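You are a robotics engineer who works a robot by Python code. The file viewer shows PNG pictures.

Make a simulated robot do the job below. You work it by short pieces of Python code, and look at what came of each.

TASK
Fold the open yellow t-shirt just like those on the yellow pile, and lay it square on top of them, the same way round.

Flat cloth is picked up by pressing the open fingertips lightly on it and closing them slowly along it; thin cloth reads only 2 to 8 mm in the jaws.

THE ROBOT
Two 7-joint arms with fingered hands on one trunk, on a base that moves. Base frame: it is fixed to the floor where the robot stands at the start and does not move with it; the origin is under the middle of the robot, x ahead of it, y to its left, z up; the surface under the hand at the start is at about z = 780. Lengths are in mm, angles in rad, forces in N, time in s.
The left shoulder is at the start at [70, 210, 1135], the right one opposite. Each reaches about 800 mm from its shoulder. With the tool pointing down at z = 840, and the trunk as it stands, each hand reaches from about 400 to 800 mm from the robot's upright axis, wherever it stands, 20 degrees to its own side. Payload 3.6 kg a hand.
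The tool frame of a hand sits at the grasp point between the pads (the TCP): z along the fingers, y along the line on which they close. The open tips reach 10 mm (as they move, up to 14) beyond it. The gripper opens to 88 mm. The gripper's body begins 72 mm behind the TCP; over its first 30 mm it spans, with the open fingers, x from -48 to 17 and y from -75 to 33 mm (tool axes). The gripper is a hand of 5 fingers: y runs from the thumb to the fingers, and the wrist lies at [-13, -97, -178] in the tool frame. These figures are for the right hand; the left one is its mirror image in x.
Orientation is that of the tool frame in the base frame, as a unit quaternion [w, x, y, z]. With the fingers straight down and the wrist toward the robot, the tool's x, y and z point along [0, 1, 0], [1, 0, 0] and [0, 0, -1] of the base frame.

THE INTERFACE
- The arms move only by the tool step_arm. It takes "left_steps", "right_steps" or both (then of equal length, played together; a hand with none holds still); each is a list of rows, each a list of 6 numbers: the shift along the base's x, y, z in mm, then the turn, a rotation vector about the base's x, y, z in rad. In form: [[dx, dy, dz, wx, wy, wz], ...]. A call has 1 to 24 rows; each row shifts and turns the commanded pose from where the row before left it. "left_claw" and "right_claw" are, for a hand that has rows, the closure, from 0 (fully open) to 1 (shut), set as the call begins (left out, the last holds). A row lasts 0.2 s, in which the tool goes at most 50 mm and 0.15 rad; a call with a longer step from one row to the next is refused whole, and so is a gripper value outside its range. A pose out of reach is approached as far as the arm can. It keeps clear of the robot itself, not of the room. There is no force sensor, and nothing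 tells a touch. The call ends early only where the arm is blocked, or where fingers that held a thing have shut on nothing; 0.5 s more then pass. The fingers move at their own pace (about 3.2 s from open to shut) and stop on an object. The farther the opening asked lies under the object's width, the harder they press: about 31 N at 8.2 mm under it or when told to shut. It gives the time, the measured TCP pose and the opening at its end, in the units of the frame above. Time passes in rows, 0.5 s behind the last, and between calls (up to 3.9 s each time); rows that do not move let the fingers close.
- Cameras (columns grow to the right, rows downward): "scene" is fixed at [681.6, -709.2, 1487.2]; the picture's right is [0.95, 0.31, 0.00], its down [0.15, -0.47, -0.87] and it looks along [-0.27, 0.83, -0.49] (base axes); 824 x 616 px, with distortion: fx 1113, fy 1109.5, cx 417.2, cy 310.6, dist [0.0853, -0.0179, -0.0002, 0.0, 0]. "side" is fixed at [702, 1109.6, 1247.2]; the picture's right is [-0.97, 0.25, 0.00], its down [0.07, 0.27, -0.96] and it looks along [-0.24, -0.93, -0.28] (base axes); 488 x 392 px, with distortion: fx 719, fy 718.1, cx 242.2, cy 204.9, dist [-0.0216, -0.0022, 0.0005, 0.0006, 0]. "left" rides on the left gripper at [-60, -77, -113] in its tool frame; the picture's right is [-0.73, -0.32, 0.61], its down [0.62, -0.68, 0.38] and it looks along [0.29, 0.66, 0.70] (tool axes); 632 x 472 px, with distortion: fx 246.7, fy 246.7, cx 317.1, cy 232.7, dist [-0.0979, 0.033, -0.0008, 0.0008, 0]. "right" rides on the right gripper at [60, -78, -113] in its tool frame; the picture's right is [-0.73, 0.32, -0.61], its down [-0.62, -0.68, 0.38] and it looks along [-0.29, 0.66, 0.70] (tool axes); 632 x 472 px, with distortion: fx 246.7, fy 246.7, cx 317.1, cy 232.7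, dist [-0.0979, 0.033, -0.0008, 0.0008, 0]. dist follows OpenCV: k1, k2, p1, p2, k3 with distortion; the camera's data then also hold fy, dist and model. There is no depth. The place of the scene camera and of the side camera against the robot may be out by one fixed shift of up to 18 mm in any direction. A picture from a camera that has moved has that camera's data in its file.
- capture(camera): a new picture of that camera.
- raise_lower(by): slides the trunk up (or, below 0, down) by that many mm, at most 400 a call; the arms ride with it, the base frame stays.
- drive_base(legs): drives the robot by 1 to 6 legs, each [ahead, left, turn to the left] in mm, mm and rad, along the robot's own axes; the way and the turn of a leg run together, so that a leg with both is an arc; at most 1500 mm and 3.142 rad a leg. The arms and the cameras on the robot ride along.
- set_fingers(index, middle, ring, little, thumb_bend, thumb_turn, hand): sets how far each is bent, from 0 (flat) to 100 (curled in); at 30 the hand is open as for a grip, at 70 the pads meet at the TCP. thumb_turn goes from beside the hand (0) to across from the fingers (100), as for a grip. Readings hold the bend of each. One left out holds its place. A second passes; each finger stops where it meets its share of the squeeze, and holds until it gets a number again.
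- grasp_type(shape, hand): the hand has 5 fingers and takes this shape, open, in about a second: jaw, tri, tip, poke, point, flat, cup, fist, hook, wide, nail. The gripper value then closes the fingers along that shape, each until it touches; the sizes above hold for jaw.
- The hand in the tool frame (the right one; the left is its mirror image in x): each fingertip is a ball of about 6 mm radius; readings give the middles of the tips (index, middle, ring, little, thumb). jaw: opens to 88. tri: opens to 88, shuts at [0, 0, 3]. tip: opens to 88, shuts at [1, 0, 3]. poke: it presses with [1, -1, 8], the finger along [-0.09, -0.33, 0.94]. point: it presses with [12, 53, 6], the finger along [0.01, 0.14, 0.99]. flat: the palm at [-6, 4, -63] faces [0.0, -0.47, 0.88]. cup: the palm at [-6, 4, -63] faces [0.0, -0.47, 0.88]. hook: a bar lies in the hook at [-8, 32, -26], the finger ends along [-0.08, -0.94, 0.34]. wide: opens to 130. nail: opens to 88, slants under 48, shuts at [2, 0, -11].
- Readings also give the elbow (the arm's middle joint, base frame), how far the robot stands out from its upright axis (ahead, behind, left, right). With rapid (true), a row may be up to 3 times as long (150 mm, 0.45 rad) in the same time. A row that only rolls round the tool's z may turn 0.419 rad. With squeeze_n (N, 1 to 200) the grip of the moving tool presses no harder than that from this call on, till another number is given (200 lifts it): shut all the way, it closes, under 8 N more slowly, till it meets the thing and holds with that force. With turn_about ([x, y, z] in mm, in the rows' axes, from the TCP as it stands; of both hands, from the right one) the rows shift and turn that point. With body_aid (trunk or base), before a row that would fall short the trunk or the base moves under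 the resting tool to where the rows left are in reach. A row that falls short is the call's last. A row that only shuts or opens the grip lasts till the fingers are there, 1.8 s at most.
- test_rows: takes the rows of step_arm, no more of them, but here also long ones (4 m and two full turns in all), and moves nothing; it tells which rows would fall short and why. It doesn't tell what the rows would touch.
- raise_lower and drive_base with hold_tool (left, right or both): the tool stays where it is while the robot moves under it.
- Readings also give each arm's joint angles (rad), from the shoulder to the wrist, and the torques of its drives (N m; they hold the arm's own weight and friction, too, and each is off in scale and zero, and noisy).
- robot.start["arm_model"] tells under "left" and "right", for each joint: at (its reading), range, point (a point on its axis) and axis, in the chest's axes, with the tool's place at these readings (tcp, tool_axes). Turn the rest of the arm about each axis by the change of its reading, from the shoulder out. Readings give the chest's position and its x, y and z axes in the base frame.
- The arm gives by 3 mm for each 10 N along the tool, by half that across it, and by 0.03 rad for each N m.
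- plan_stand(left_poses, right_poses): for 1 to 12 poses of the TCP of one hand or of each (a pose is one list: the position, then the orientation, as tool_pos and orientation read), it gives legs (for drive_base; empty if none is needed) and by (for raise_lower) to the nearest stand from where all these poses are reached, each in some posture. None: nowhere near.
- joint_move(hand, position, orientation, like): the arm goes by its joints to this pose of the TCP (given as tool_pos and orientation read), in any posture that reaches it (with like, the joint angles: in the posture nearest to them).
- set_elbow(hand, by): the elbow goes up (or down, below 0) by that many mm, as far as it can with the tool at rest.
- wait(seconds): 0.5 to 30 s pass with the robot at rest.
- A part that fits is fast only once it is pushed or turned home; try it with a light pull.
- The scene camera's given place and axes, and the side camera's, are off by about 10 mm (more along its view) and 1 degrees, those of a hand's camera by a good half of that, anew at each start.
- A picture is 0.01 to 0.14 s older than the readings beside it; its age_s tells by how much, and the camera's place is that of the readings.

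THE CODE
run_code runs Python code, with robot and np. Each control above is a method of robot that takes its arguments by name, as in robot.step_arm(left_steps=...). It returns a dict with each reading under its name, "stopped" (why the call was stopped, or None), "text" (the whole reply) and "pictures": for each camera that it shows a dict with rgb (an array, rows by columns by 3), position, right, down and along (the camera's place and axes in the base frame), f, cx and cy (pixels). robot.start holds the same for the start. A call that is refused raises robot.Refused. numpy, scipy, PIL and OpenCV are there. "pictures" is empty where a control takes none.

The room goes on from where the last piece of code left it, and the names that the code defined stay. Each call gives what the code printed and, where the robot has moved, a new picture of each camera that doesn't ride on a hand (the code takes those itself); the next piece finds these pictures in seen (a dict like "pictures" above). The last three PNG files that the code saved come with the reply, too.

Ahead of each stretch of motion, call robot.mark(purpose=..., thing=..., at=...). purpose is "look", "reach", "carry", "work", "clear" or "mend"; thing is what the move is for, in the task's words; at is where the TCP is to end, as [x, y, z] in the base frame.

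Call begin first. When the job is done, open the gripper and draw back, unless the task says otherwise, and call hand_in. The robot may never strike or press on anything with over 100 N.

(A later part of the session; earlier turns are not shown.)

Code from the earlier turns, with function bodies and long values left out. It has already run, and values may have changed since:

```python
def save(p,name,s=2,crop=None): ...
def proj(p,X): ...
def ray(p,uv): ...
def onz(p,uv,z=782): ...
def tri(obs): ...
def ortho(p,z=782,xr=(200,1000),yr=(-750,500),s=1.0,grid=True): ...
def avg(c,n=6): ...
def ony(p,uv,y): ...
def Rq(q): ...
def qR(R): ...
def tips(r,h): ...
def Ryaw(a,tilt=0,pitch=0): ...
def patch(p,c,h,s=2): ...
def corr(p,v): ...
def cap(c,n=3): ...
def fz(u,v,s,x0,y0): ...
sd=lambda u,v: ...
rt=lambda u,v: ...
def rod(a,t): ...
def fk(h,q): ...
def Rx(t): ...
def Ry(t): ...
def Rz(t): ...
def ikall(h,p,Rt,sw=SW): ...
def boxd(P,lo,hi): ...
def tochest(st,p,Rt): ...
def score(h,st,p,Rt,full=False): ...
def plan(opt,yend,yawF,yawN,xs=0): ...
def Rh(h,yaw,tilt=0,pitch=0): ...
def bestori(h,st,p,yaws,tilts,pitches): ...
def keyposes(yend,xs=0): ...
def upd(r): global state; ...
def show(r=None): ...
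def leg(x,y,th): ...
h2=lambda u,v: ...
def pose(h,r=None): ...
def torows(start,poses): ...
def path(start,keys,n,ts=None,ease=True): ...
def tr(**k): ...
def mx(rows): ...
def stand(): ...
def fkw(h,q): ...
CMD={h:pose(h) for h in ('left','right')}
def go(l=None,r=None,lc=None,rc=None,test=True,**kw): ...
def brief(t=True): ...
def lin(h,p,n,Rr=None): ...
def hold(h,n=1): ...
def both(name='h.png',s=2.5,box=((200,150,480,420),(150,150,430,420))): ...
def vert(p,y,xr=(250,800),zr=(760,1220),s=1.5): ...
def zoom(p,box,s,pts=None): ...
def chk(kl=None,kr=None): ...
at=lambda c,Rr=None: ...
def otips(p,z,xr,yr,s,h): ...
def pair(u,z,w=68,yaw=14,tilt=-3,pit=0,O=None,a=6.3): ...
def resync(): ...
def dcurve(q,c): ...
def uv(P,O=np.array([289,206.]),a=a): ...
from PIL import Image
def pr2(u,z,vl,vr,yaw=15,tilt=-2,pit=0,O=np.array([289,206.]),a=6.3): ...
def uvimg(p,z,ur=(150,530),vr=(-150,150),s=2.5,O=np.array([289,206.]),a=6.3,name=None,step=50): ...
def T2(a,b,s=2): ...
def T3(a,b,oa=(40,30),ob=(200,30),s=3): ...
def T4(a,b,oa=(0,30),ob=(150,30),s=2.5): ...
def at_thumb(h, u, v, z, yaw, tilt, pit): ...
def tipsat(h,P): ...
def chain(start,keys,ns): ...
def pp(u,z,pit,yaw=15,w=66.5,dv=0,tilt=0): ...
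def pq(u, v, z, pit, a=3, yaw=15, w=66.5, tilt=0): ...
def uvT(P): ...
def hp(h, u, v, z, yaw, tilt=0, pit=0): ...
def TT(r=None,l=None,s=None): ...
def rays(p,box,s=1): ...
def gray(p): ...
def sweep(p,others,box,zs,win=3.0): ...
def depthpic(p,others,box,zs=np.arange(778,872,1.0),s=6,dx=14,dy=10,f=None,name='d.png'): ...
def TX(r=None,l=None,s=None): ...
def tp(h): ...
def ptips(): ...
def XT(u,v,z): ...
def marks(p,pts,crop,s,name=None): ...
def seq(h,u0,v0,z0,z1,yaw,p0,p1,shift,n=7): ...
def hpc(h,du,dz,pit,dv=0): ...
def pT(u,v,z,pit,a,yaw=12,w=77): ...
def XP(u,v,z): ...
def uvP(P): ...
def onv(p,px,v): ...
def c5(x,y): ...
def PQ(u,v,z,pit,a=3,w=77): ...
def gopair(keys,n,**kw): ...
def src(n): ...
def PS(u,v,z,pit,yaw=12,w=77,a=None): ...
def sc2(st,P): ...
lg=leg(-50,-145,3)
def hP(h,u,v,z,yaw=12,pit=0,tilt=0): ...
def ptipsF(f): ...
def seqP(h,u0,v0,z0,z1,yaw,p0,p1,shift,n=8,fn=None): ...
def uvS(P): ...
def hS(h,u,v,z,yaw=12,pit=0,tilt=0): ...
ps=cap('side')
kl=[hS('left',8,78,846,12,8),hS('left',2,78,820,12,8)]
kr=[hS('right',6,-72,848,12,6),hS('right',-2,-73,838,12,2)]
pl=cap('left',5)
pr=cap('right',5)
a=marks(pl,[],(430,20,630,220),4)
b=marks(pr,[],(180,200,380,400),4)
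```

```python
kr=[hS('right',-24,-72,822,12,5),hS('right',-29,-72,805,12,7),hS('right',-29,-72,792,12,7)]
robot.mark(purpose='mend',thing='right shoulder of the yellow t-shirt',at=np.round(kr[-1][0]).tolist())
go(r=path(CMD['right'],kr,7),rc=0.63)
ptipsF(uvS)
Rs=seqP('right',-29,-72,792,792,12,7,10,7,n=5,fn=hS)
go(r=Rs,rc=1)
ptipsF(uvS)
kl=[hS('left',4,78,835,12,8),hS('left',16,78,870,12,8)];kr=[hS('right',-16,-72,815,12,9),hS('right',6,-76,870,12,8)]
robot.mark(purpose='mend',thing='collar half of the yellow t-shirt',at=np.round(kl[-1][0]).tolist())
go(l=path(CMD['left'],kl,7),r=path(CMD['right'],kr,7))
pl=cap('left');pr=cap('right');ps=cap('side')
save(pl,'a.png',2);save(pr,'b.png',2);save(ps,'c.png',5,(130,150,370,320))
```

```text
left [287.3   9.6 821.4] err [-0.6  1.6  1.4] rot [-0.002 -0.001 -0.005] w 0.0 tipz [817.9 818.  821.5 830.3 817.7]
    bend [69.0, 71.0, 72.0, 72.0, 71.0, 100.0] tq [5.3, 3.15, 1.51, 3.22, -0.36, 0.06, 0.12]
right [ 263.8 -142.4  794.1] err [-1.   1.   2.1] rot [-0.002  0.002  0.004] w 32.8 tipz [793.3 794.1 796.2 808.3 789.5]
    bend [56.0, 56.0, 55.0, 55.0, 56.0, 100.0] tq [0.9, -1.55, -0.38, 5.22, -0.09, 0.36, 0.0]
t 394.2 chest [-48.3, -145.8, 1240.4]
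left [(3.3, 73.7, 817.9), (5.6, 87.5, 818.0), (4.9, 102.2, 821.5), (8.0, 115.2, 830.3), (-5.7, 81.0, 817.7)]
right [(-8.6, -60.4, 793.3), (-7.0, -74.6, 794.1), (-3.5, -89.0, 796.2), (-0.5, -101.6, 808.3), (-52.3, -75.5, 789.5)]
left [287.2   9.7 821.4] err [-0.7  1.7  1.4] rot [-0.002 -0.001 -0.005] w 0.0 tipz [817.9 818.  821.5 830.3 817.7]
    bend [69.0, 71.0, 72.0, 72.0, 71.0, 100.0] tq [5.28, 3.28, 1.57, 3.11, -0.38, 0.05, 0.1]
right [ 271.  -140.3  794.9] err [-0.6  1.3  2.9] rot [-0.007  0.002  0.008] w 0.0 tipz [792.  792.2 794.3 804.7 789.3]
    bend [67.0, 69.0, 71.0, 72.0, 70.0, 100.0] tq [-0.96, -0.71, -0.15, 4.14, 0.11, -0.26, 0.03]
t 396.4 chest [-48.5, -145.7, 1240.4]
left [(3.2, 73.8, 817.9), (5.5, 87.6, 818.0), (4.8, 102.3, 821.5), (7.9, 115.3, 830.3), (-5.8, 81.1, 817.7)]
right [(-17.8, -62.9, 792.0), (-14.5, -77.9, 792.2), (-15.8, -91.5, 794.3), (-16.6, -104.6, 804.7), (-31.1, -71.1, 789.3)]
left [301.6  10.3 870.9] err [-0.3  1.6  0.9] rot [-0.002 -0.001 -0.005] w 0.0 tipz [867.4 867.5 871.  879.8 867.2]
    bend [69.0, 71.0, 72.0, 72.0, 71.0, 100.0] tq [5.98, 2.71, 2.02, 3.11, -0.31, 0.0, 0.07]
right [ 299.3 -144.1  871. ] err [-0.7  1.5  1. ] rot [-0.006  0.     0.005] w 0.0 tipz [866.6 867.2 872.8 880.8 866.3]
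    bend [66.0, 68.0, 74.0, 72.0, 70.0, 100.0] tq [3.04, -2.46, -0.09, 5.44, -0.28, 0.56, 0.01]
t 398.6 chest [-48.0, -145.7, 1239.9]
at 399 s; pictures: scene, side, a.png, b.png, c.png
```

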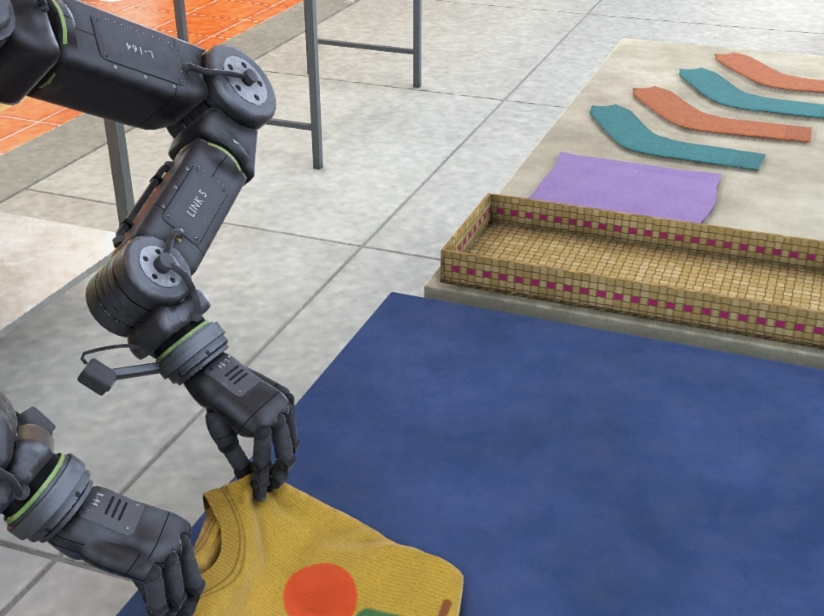

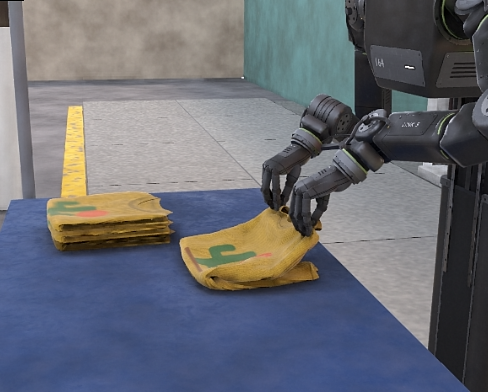

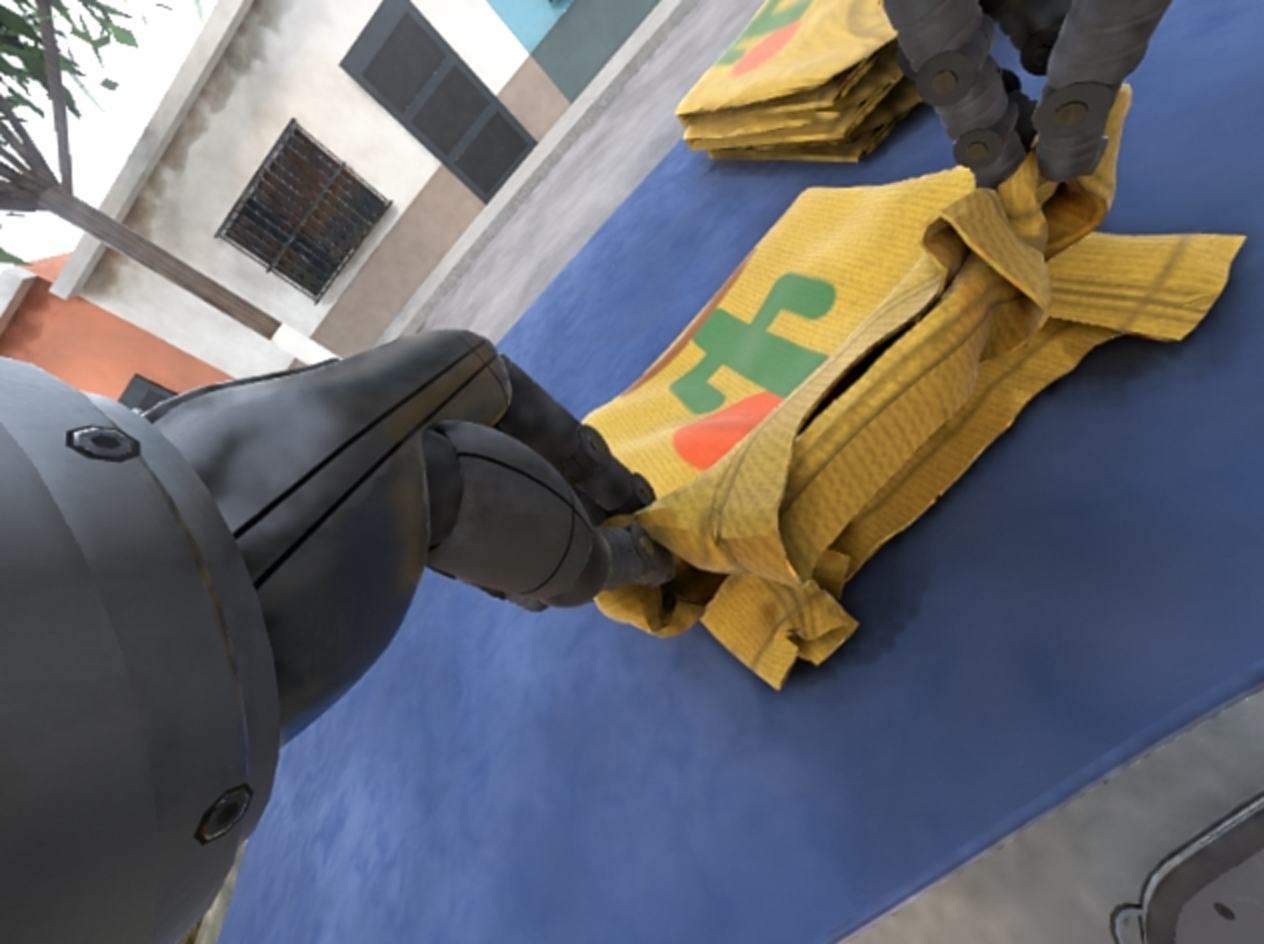

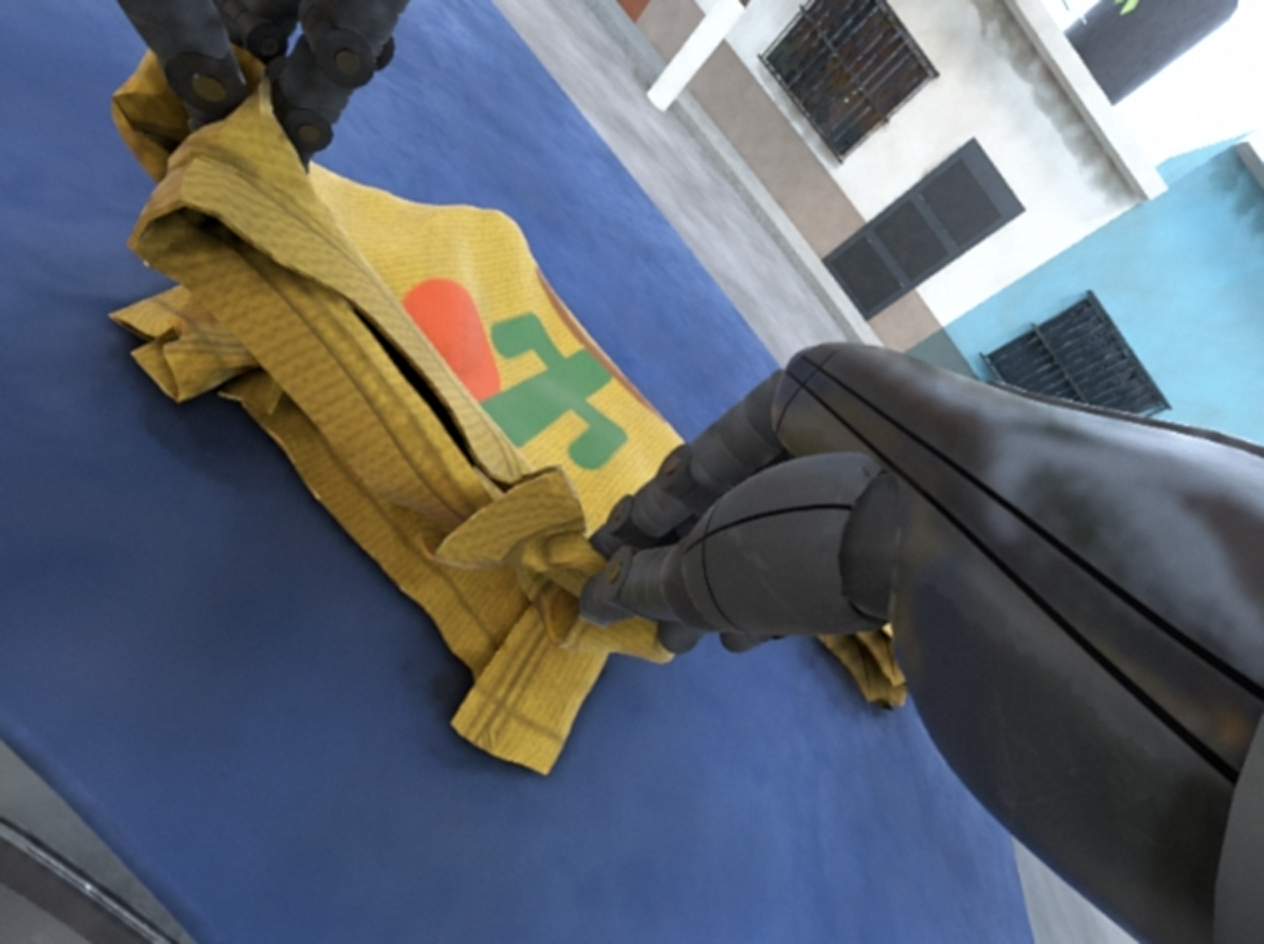

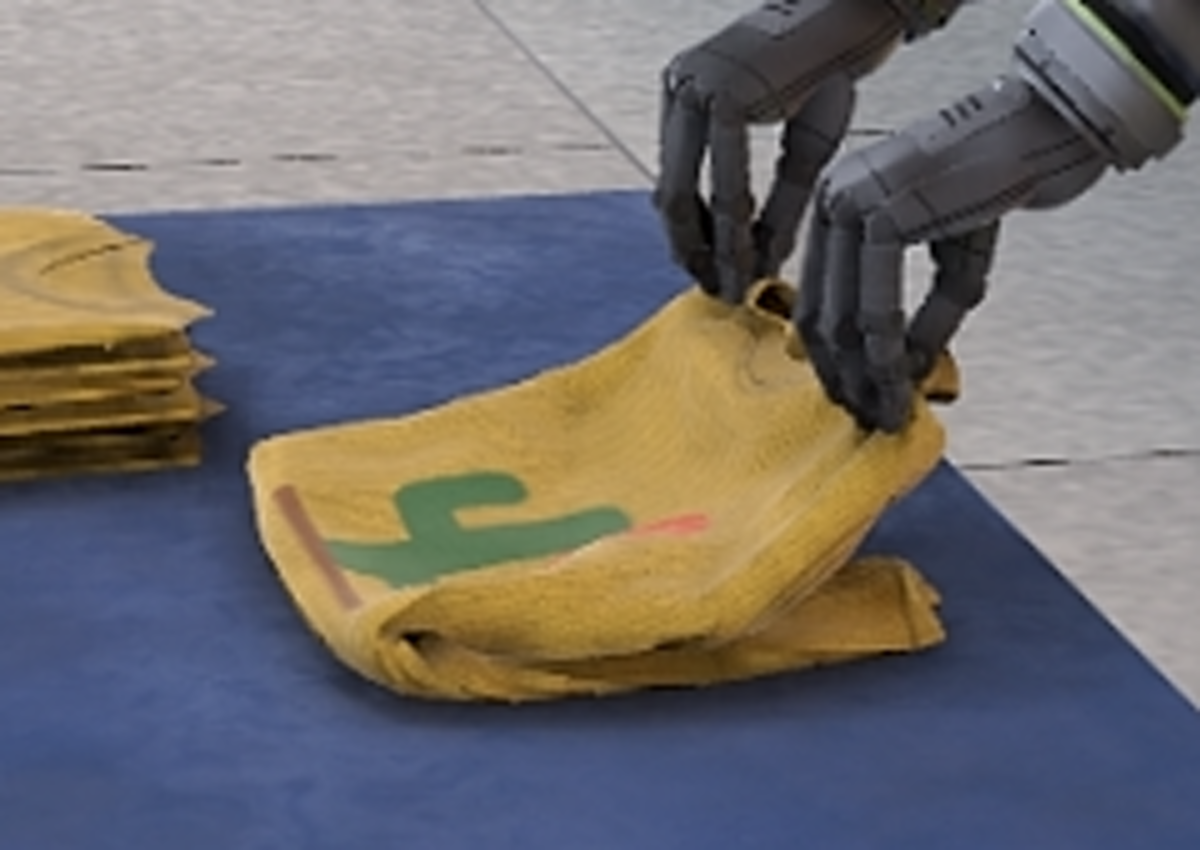

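```python
kl=[hS('left',60,78,945,12,9),hS('left',128,78,992,12,11)];kr=[hS('right',54,-79,952,12,9),hS('right',124,-80,1002,12,11)]
robot.mark(purpose='mend',thing='collar half of the yellow t-shirt',at=np.round(hS('left',286,78,992)[0]).tolist())
go(l=path(CMD['left'],kl,9),r=path(CMD['right'],kr,9))
lg=leg(110,-137,2.8);print(lg)
upd(robot.drive_base(legs=[lg]));resync();show()
print([np.round(np.r_[uvS(CMD[h][0]),CMD[h][0][2]],1).tolist() for h in ('left','right')])
pl=cap('left');pr=cap('right');ps=cap('side')
save(pl,'a.png',2);save(pr,'b.png',2);save(ps,'c.png',4,(60,90,360,330))
```

```text
right hand would fall short: row 4, 5, 6, 7, 8, 9 (row 4: the arm would meet the robot's body; short by 16.0 mm and 0.0 rad; another posture of the arm reaches the last pose; with body_aid the robot looks for a place from which the rows are in reach)
left fingertips at the last pose, as now bent (base frame): [[416.0, 9.0, 989.0], [418.0, 24.0, 989.0], [416.0, 39.0, 992.0], [417.0, 52.0, 1002.0], [408.0, 17.0, 988.0]]
right fingertips at the last pose, as now bent (base frame): [[422.0, -135.0, 1000.0], [426.0, -150.0, 1000.0], [417.0, -165.0, 1005.0], [425.0, -177.0, 1013.0], [411.0, -144.0, 998.0]]
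Traceback (most recent call last):
  File "code186", line 3, in <module>
    go(l=path(CMD['left'],kl,9),r=path(CMD['right'],kr,9))
    ~~^^^^^^^^^^^^^^^^^^^^^^^^^^^^^^^^^^^^^^^^^^^^^^^^^^^^
  File "code18", line 11, in go
    if 'fall short' in t['text']: print(t['text']);raise RuntimeError('short')
                                                   ^^^^^^^^^^^^^^^^^^^^^^^^^^^
RuntimeError: short
at 399 s; pictures: scene, side
```

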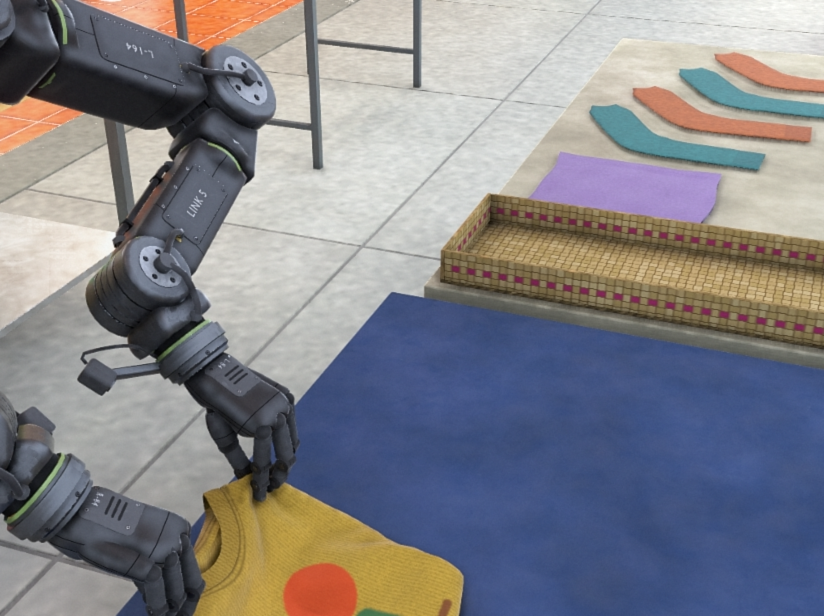

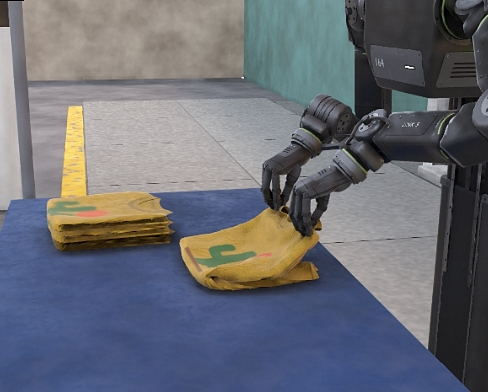

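```python
show()
for nm,(u1,z1,u2,z2,y,p1,p2) in {'a':(75,935,140,992,12,3,3),'b':(75,935,140,992,22,5,5),'c':(85,930,150,992,12,9,11),'d':(75,935,140,992,22,12,15),'e':(75,935,140,992,18,0,0),'f':(90,925,160,992,18,8,10)}.items():
    kl=[hS('left',u1,78,z1,12,p1),hS('left',u2,78,z2,12,p2)];kr=[hS('right',u1-5,-79,z1+6,y,p1),hS('right',u2-3,-80,z2+10,y,p2)]
    print(nm,chk(path(CMD['left'],kl,9),path(CMD['right'],kr,9)))
```

```text
left [301.6, 10.3, 870.9] [0.054, 0.76, 0.646, 0.045] w 0.0 q [0.745, 1.026, -1.628, 2.405, -0.091, -1.234, 1.471] elbow [121.9, 319.0, 1104.0]
right [299.3, -144.1, 871.0] [0.044, 0.605, 0.793, 0.053] w 0.0 q [-0.19, 0.169, -0.749, 2.269, -0.394, -1.325, 0.496] elbow [-5.0, -388.0, 936.0]
t 398.6 base [-48.5, -146.8, 0.046] chest [-48.0, -145.7, 1239.9]
a right hand would fall short: row 3, 4, 5, 6, 7, 8, 9 (row 3: the arm would meet the robot's body; short by 7.0 mm and 0.0 rad; another posture of the arm reaches the last
b right hand would fall short: row 4, 5, 6, 7, 8, 9 (row 4: the arm would meet the robot's body; short by 26.0 mm and 0.052 rad; another posture of the arm reaches the last
c right hand would fall short: row 5, 6, 7, 8, 9 (row 5: the arm would meet the robot's body; short by 28.0 mm and 0.0 rad; another posture of the arm reaches the last pose
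d right hand would fall short: row 6, 7, 8, 9 (row 6: the arm would meet the robot's body; short by 27.0 mm and 0.017 rad; another posture of the arm reaches the last pose;
e right hand would fall short: row 3, 4, 5, 6, 7, 8, 9 (row 3: the arm would meet the robot's body; short by 13.0 mm and 0.017 rad; another posture of the arm reaches the l
f right hand would fall short: row 4, 5, 6, 7, 8, 9 (row 4: the arm would meet the robot's body; short by 4.0 mm and 0.0 rad; another posture of the arm reaches the last po
at 399 s; pictures: scene, side
```

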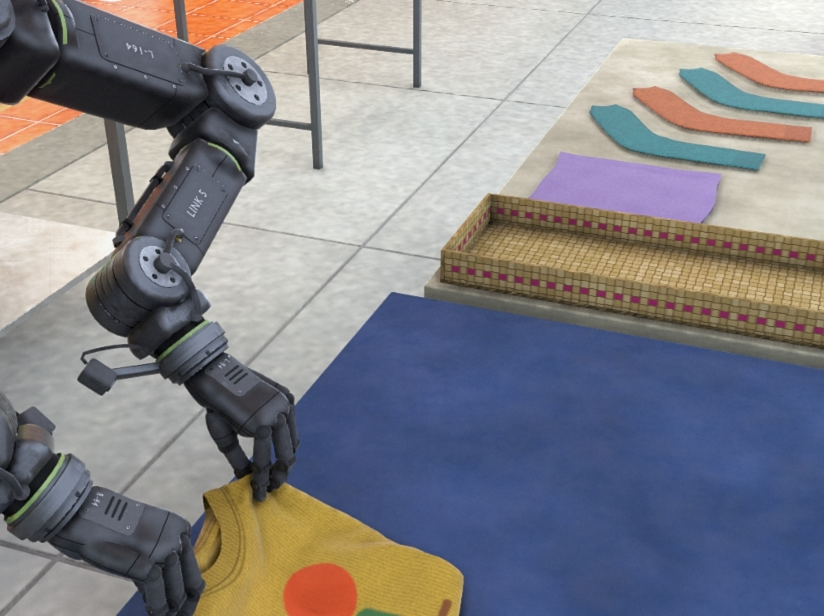

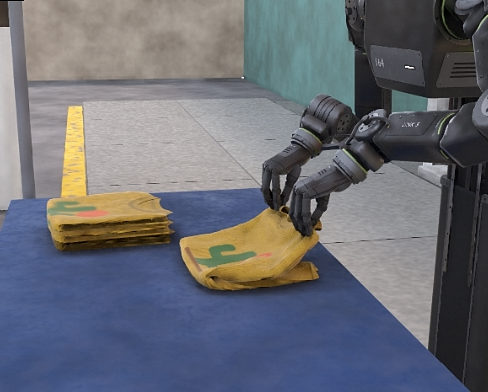

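```python
robot.mark(purpose='mend',thing='collar half of the yellow t-shirt',at=np.round(hS('left',286,78,992)[0]).tolist())
upd(robot.set_elbow(hand='right',by=150));show()
kl=[hS('left',62,78,943,12,9),hS('left',130,78,992,12,11)];kr=[hS('right',57,-79,950,12,9),hS('right',127,-80,1002,12,11)]
go(l=path(CMD['left'],kl,9),r=path(CMD['right'],kr,9))
lg=leg(110,-137,2.8);print(lg)
upd(robot.drive_base(legs=[lg]));resync();show()
print([np.round(np.r_[uvS(CMD[h][0]),CMD[h][0][2]],1).tolist() for h in ('left','right')])
pl=cap('left');pr=cap('right');ps=cap('side')
save(pl,'a.png',2);save(pr,'b.png',2);save(ps,'c.png',4,(60,90,360,330))
```

```text
left [301.4, 10.0, 871.1] [0.055, 0.76, 0.646, 0.046] w 0.0 q [0.744, 1.025, -1.628, 2.405, -0.093, -1.236, 1.473] elbow [121.9, 319.0, 1104.0]
right [299.1, -144.0, 871.0] [0.044, 0.605, 0.793, 0.054] w 0.0 q [-0.021, 0.323, -0.909, 2.267, -0.346, -1.407, 0.723] elbow [45.0, -428.0, 942.0]
t 399.6 base [-48.5, -146.8, 0.046] chest [-48.1, -145.7, 1240.4]
right hand would fall short: row 4, 5, 6, 7, 8, 9 (row 4: the arm would meet the robot's body; short by 15.0 mm and 0.0 rad; another posture of the arm reaches the last pose; with body_aid the robot looks for a place from which the rows are in reach)
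left fingertips at the last pose, as now bent (base frame): [[418.0, 10.0, 989.0], [420.0, 24.0, 989.0], [418.0, 39.0, 992.0], [419.0, 52.0, 1002.0], [409.0, 17.0, 988.0]]
right fingertips at the last pose, as now bent (base frame): [[425.0, -135.0, 1000.0], [430.0, -150.0, 1000.0], [421.0, -165.0, 1005.0], [428.0, -177.0, 1013.0], [415.0, -144.0, 998.0]]
Traceback (most recent call last):
  File "code188", line 4, in <module>
    go(l=path(CMD['left'],kl,9),r=path(CMD['right'],kr,9))
    ~~^^^^^^^^^^^^^^^^^^^^^^^^^^^^^^^^^^^^^^^^^^^^^^^^^^^^
  File "code18", line 11, in go
    if 'fall short' in t['text']: print(t['text']);raise RuntimeError('short')
                                                   ^^^^^^^^^^^^^^^^^^^^^^^^^^^
RuntimeError: short
at 400 s; pictures: scene, side
```

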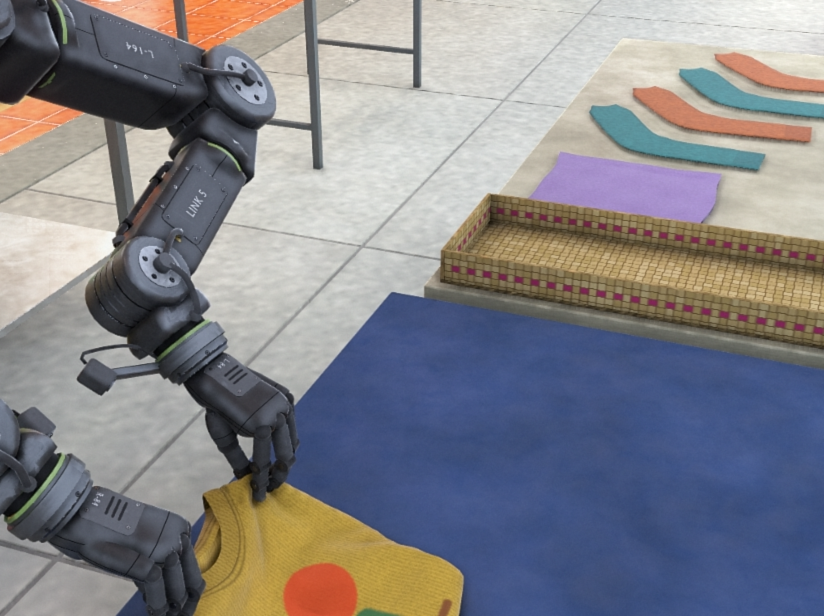

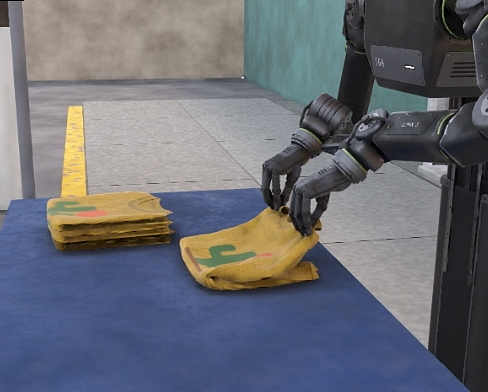

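```python
for nm,(u1,z1,u2,z2,y,p1,p2) in {'a':(66,940,135,992,12,18,23),'b':(70,935,140,992,12,22,27),'c':(80,930,150,990,12,20,25),'d':(70,935,140,992,15,25,30),'e':(70,935,140,992,8,22,27)}.items():
    kl=[hS('left',u1,78,z1,12,p1-4),hS('left',u2,78,z2,12,p2-4)];kr=[hS('right',u1-5,-79,z1+6,y,p1),hS('right',u2-3,-80,z2+10,y,p2)]
    print(nm,chk(path(CMD['left'],kl,9),path(CMD['right'],kr,9)))
```

```text
a every row is in reach
b every row is in reach
c every row is in reach
d every row is in reach
e every row is in reach
at 400 s; pictures: scene, side
```

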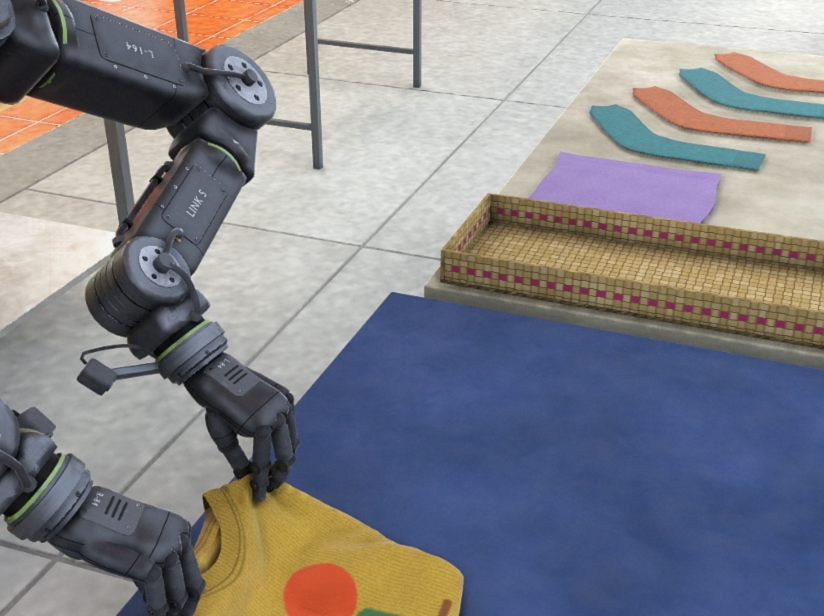

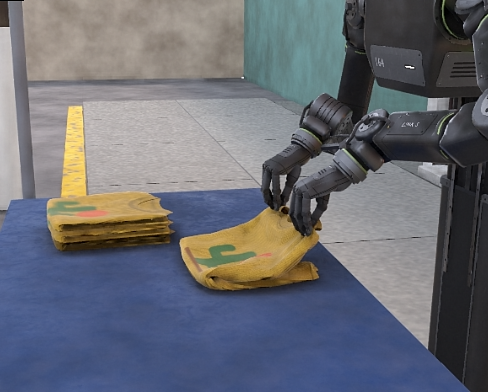

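```python
robot.mark(purpose='mend',thing='collar half of the yellow t-shirt',at=np.round(hS('left',292,78,992)[0]).tolist())
kl=[hS('left',66,78,940,12,14),hS('left',135,78,992,12,19)];kr=[hS('right',61,-79,946,12,18),hS('right',132,-80,1002,12,23)]
go(l=path(CMD['left'],kl,9),r=path(CMD['right'],kr,9))
lg=leg(110,-137,2.8);print(lg)
upd(robot.drive_base(legs=[lg]));resync();show()
print([np.round(np.r_[uvS(CMD[h][0]),CMD[h][0][2]],1).tolist() for h in ('left','right')])
pl=cap('left');pr=cap('right');ps=cap('side')
save(pl,'a.png',2);save(pr,'b.png',2);save(ps,'c.png',4,(60,90,360,330))
```

```text
left [420.7  16.4 993.3] err [-0.   1.4  1.3] rot [-0.    -0.001 -0.004] w 0.0 tipz [ 990.4  990.4  993.1 1001.8  988.3]
    bend [69.0, 71.0, 72.0, 72.0, 71.0, 100.0] tq [8.22, 2.01, 2.99, 1.65, -0.48, 0.13, 0.12]
right [ 425.4 -141.3 1003.1] err [-0.6  1.7  1.1] rot [0.    0.002 0.005] w 0.0 tipz [1000.6 1001.1 1003.9 1012.   997.1]
    bend [66.0, 68.0, 74.0, 72.0, 70.0, 100.0] tq [8.07, -2.26, 1.13, 5.04, -0.19, 0.75, 0.03]
t 402.0 chest [-46.9, -145.7, 1240.9]
[158.78645692353138, 2.273411160348548, 0.0028692190558412267]
left [574.6, 28.3, 993.6] [0.126, 0.749, 0.641, 0.108] w 0.0 q [1.026, 1.023, -1.41, 2.351, 0.222, -1.173, 1.316] elbow [311.9, 331.0, 1150.0]
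right [579.9, -129.5, 1003.2] [0.119, 0.593, 0.78, 0.159] w 0.0 q [0.211, 0.099, -0.628, 2.251, -0.222, -1.405, 0.415] elbow [274.0, -352.0, 946.0]
t 404.3 base [108.0, -137.2, 0.045] chest [107.6, -135.8, 1240.9]
[[289.4, 83.3, 993.6], [287.7, -74.7, 1002.3]]
at 404 s; pictures: scene, side, a.png, b.png, c.png
```

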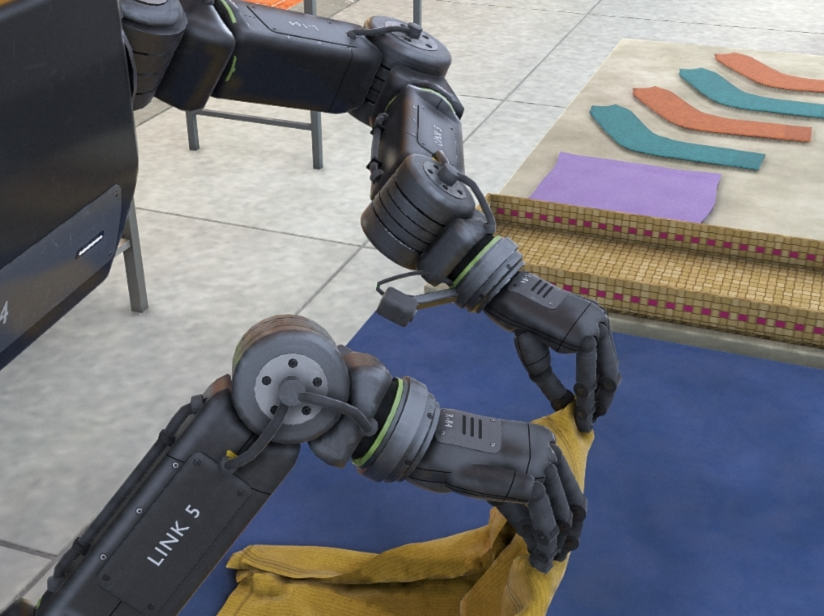

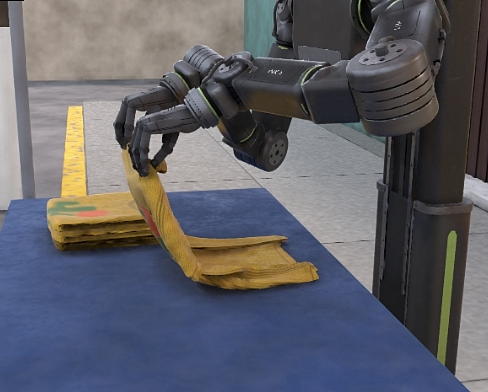

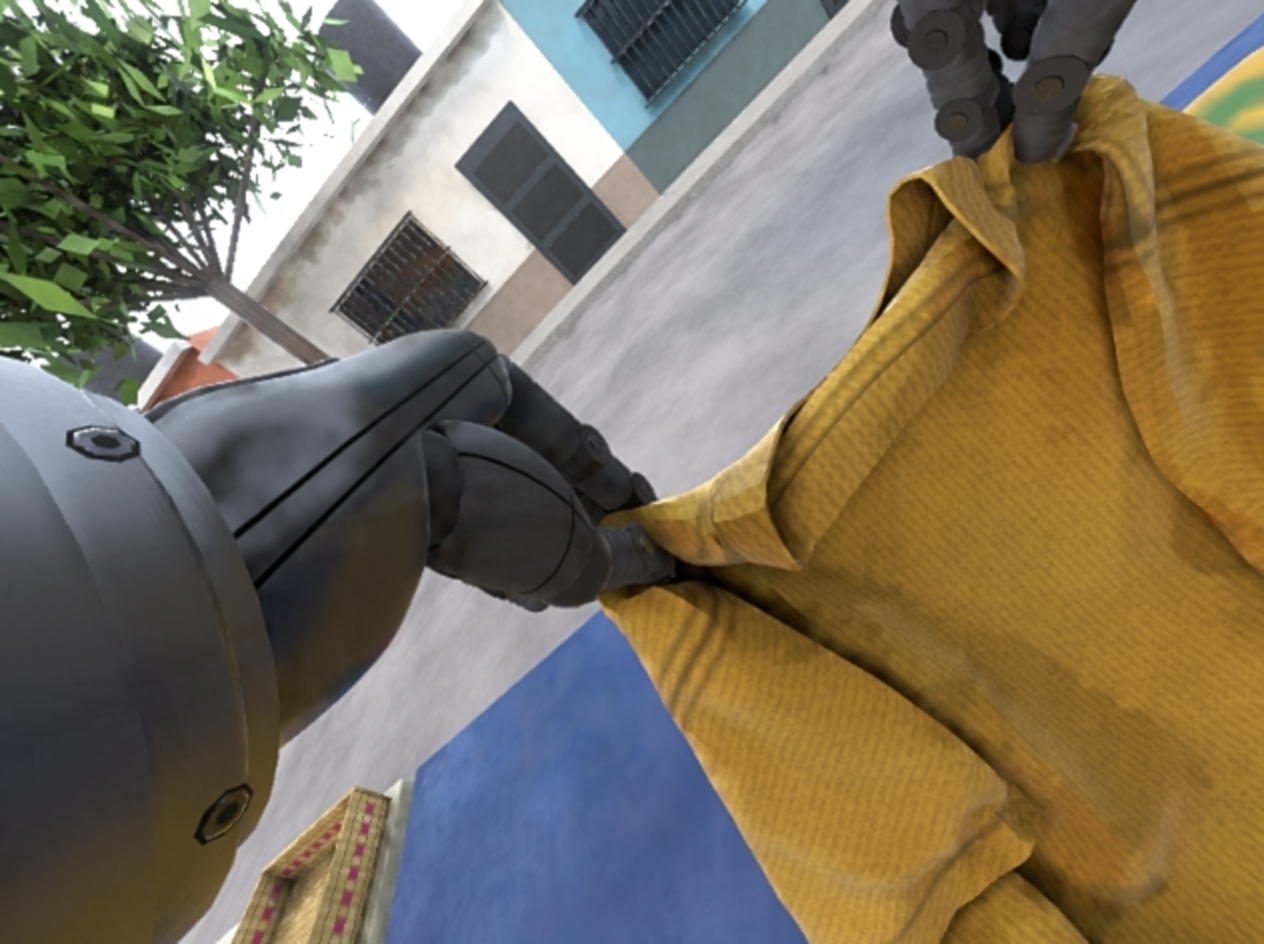

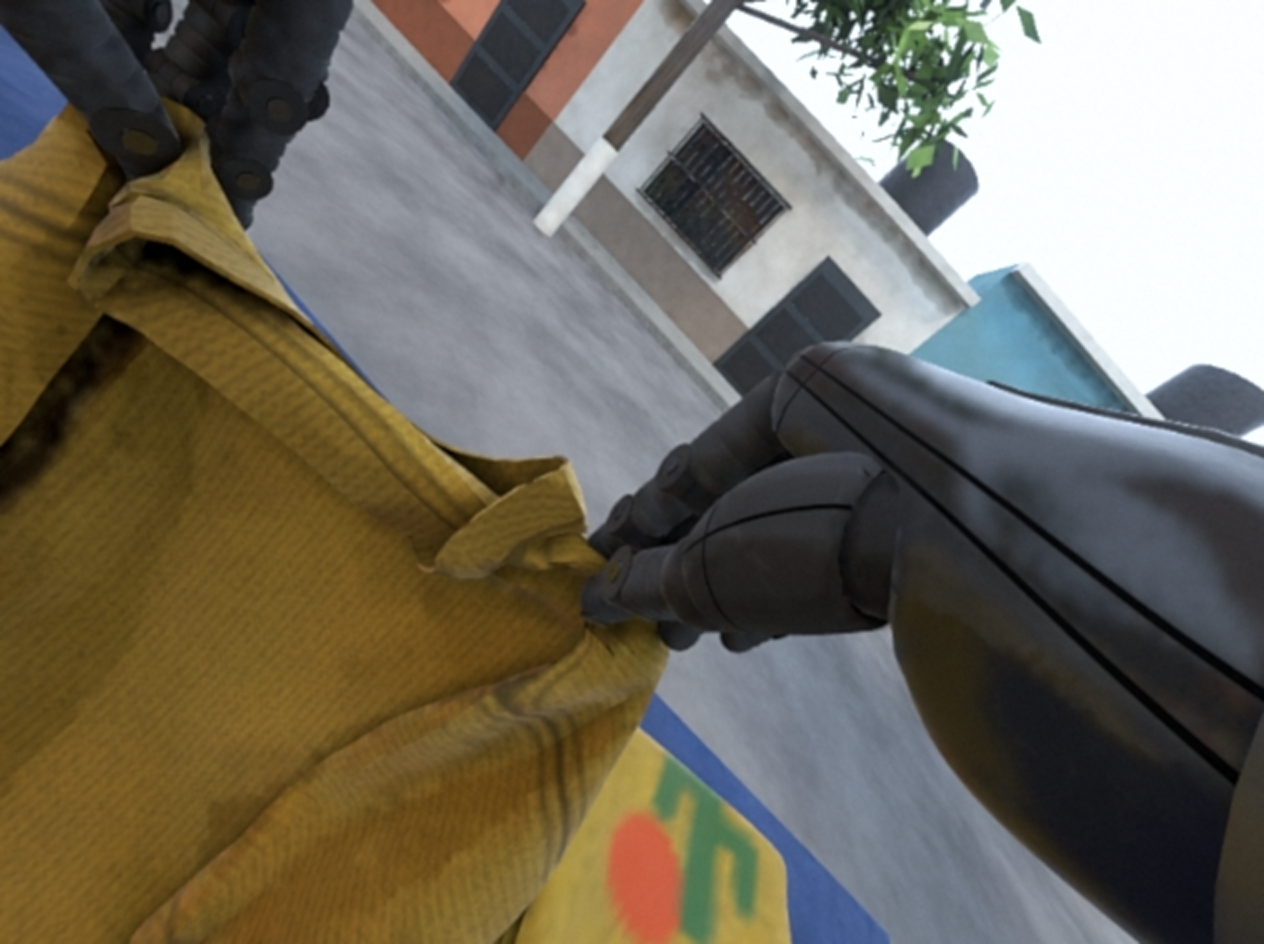

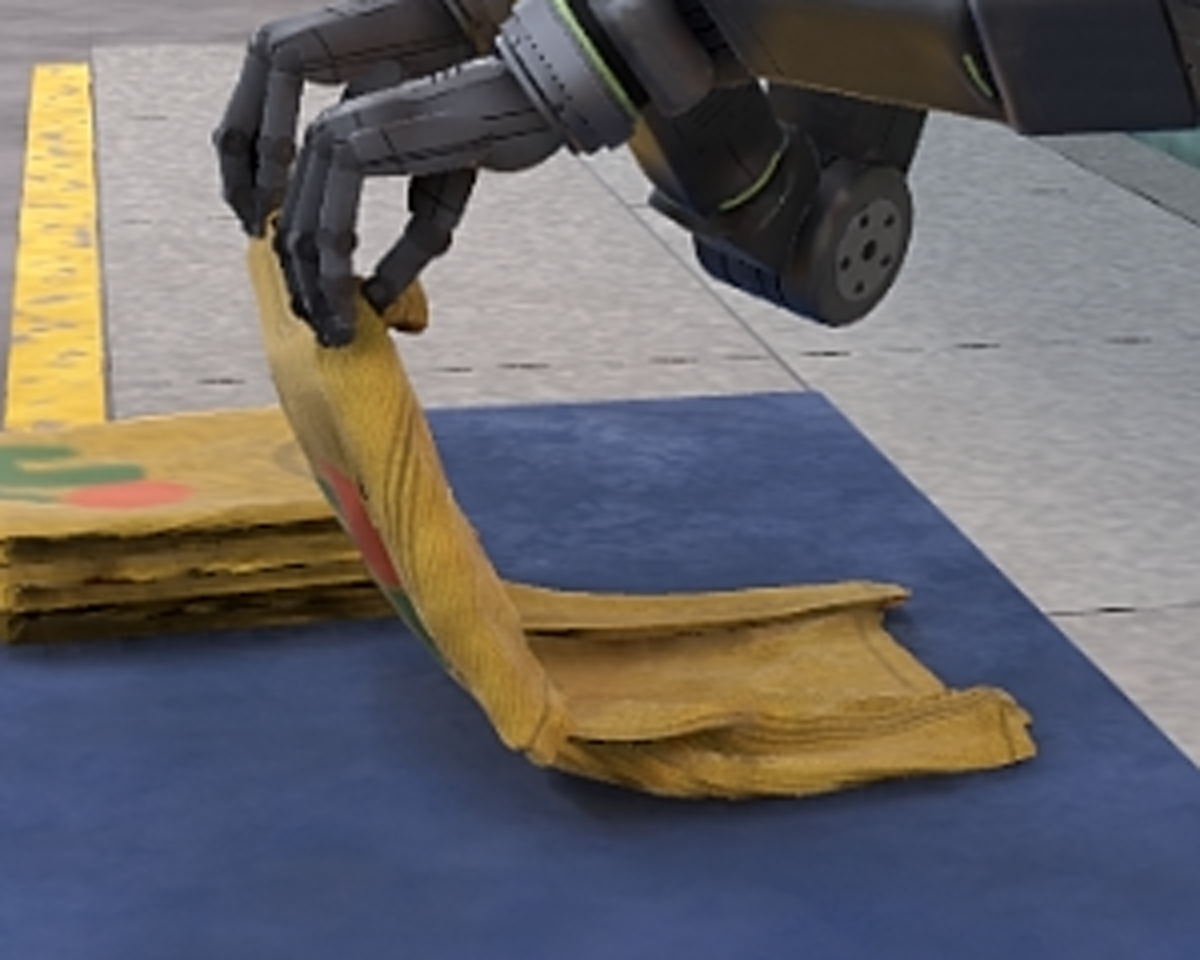

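```python
kl=[hS('left',365,81,935,12,18),hS('left',418,80,865,12,15),hS('left',446,80,808,12,12)];kr=[hS('right',368,-77,941,12,21),hS('right',424,-78,868,12,17),hS('right',454,-78,806,12,14)]
robot.mark(purpose='mend',thing='collar half of the yellow t-shirt',at=np.round(kl[-1][0]).tolist())
go(l=path(CMD['left'],kl,13),r=path(CMD['right'],kr,13))
pl=cap('left');pr=cap('right');ps=cap('side')
save(pl,'a.png',2);save(pr,'b.png',2);save(ps,'c.png',4,(20,130,340,330))
```

```text
left [731.5  32.8 807.5] err [ 0.3 -0.4 -0.5] rot [-0.001  0.002  0.003] w 0.0 tipz [804.2 804.3 807.5 816.3 803.4]
    bend [69.0, 71.0, 72.0, 72.0, 71.0, 100.0] tq [11.83, 1.29, 3.03, 1.22, -0.21, 0.18, 0.03]
right [ 746.4 -124.3  806.2] err [-1.1 -0.2  0.2] rot [ 0.004  0.    -0.001] w 0.0 tipz [802.6 803.1 807.9 815.5 800.9]
    bend [66.0, 68.0, 74.0, 72.0, 70.0, 100.0] tq [13.84, -2.21, 2.9, 5.22, -0.3, 0.5, 0.05]
t 407.4 chest [109.5, -136.1, 1240.9]
at 407 s; pictures: scene, side, a.png, b.png, c.png
```

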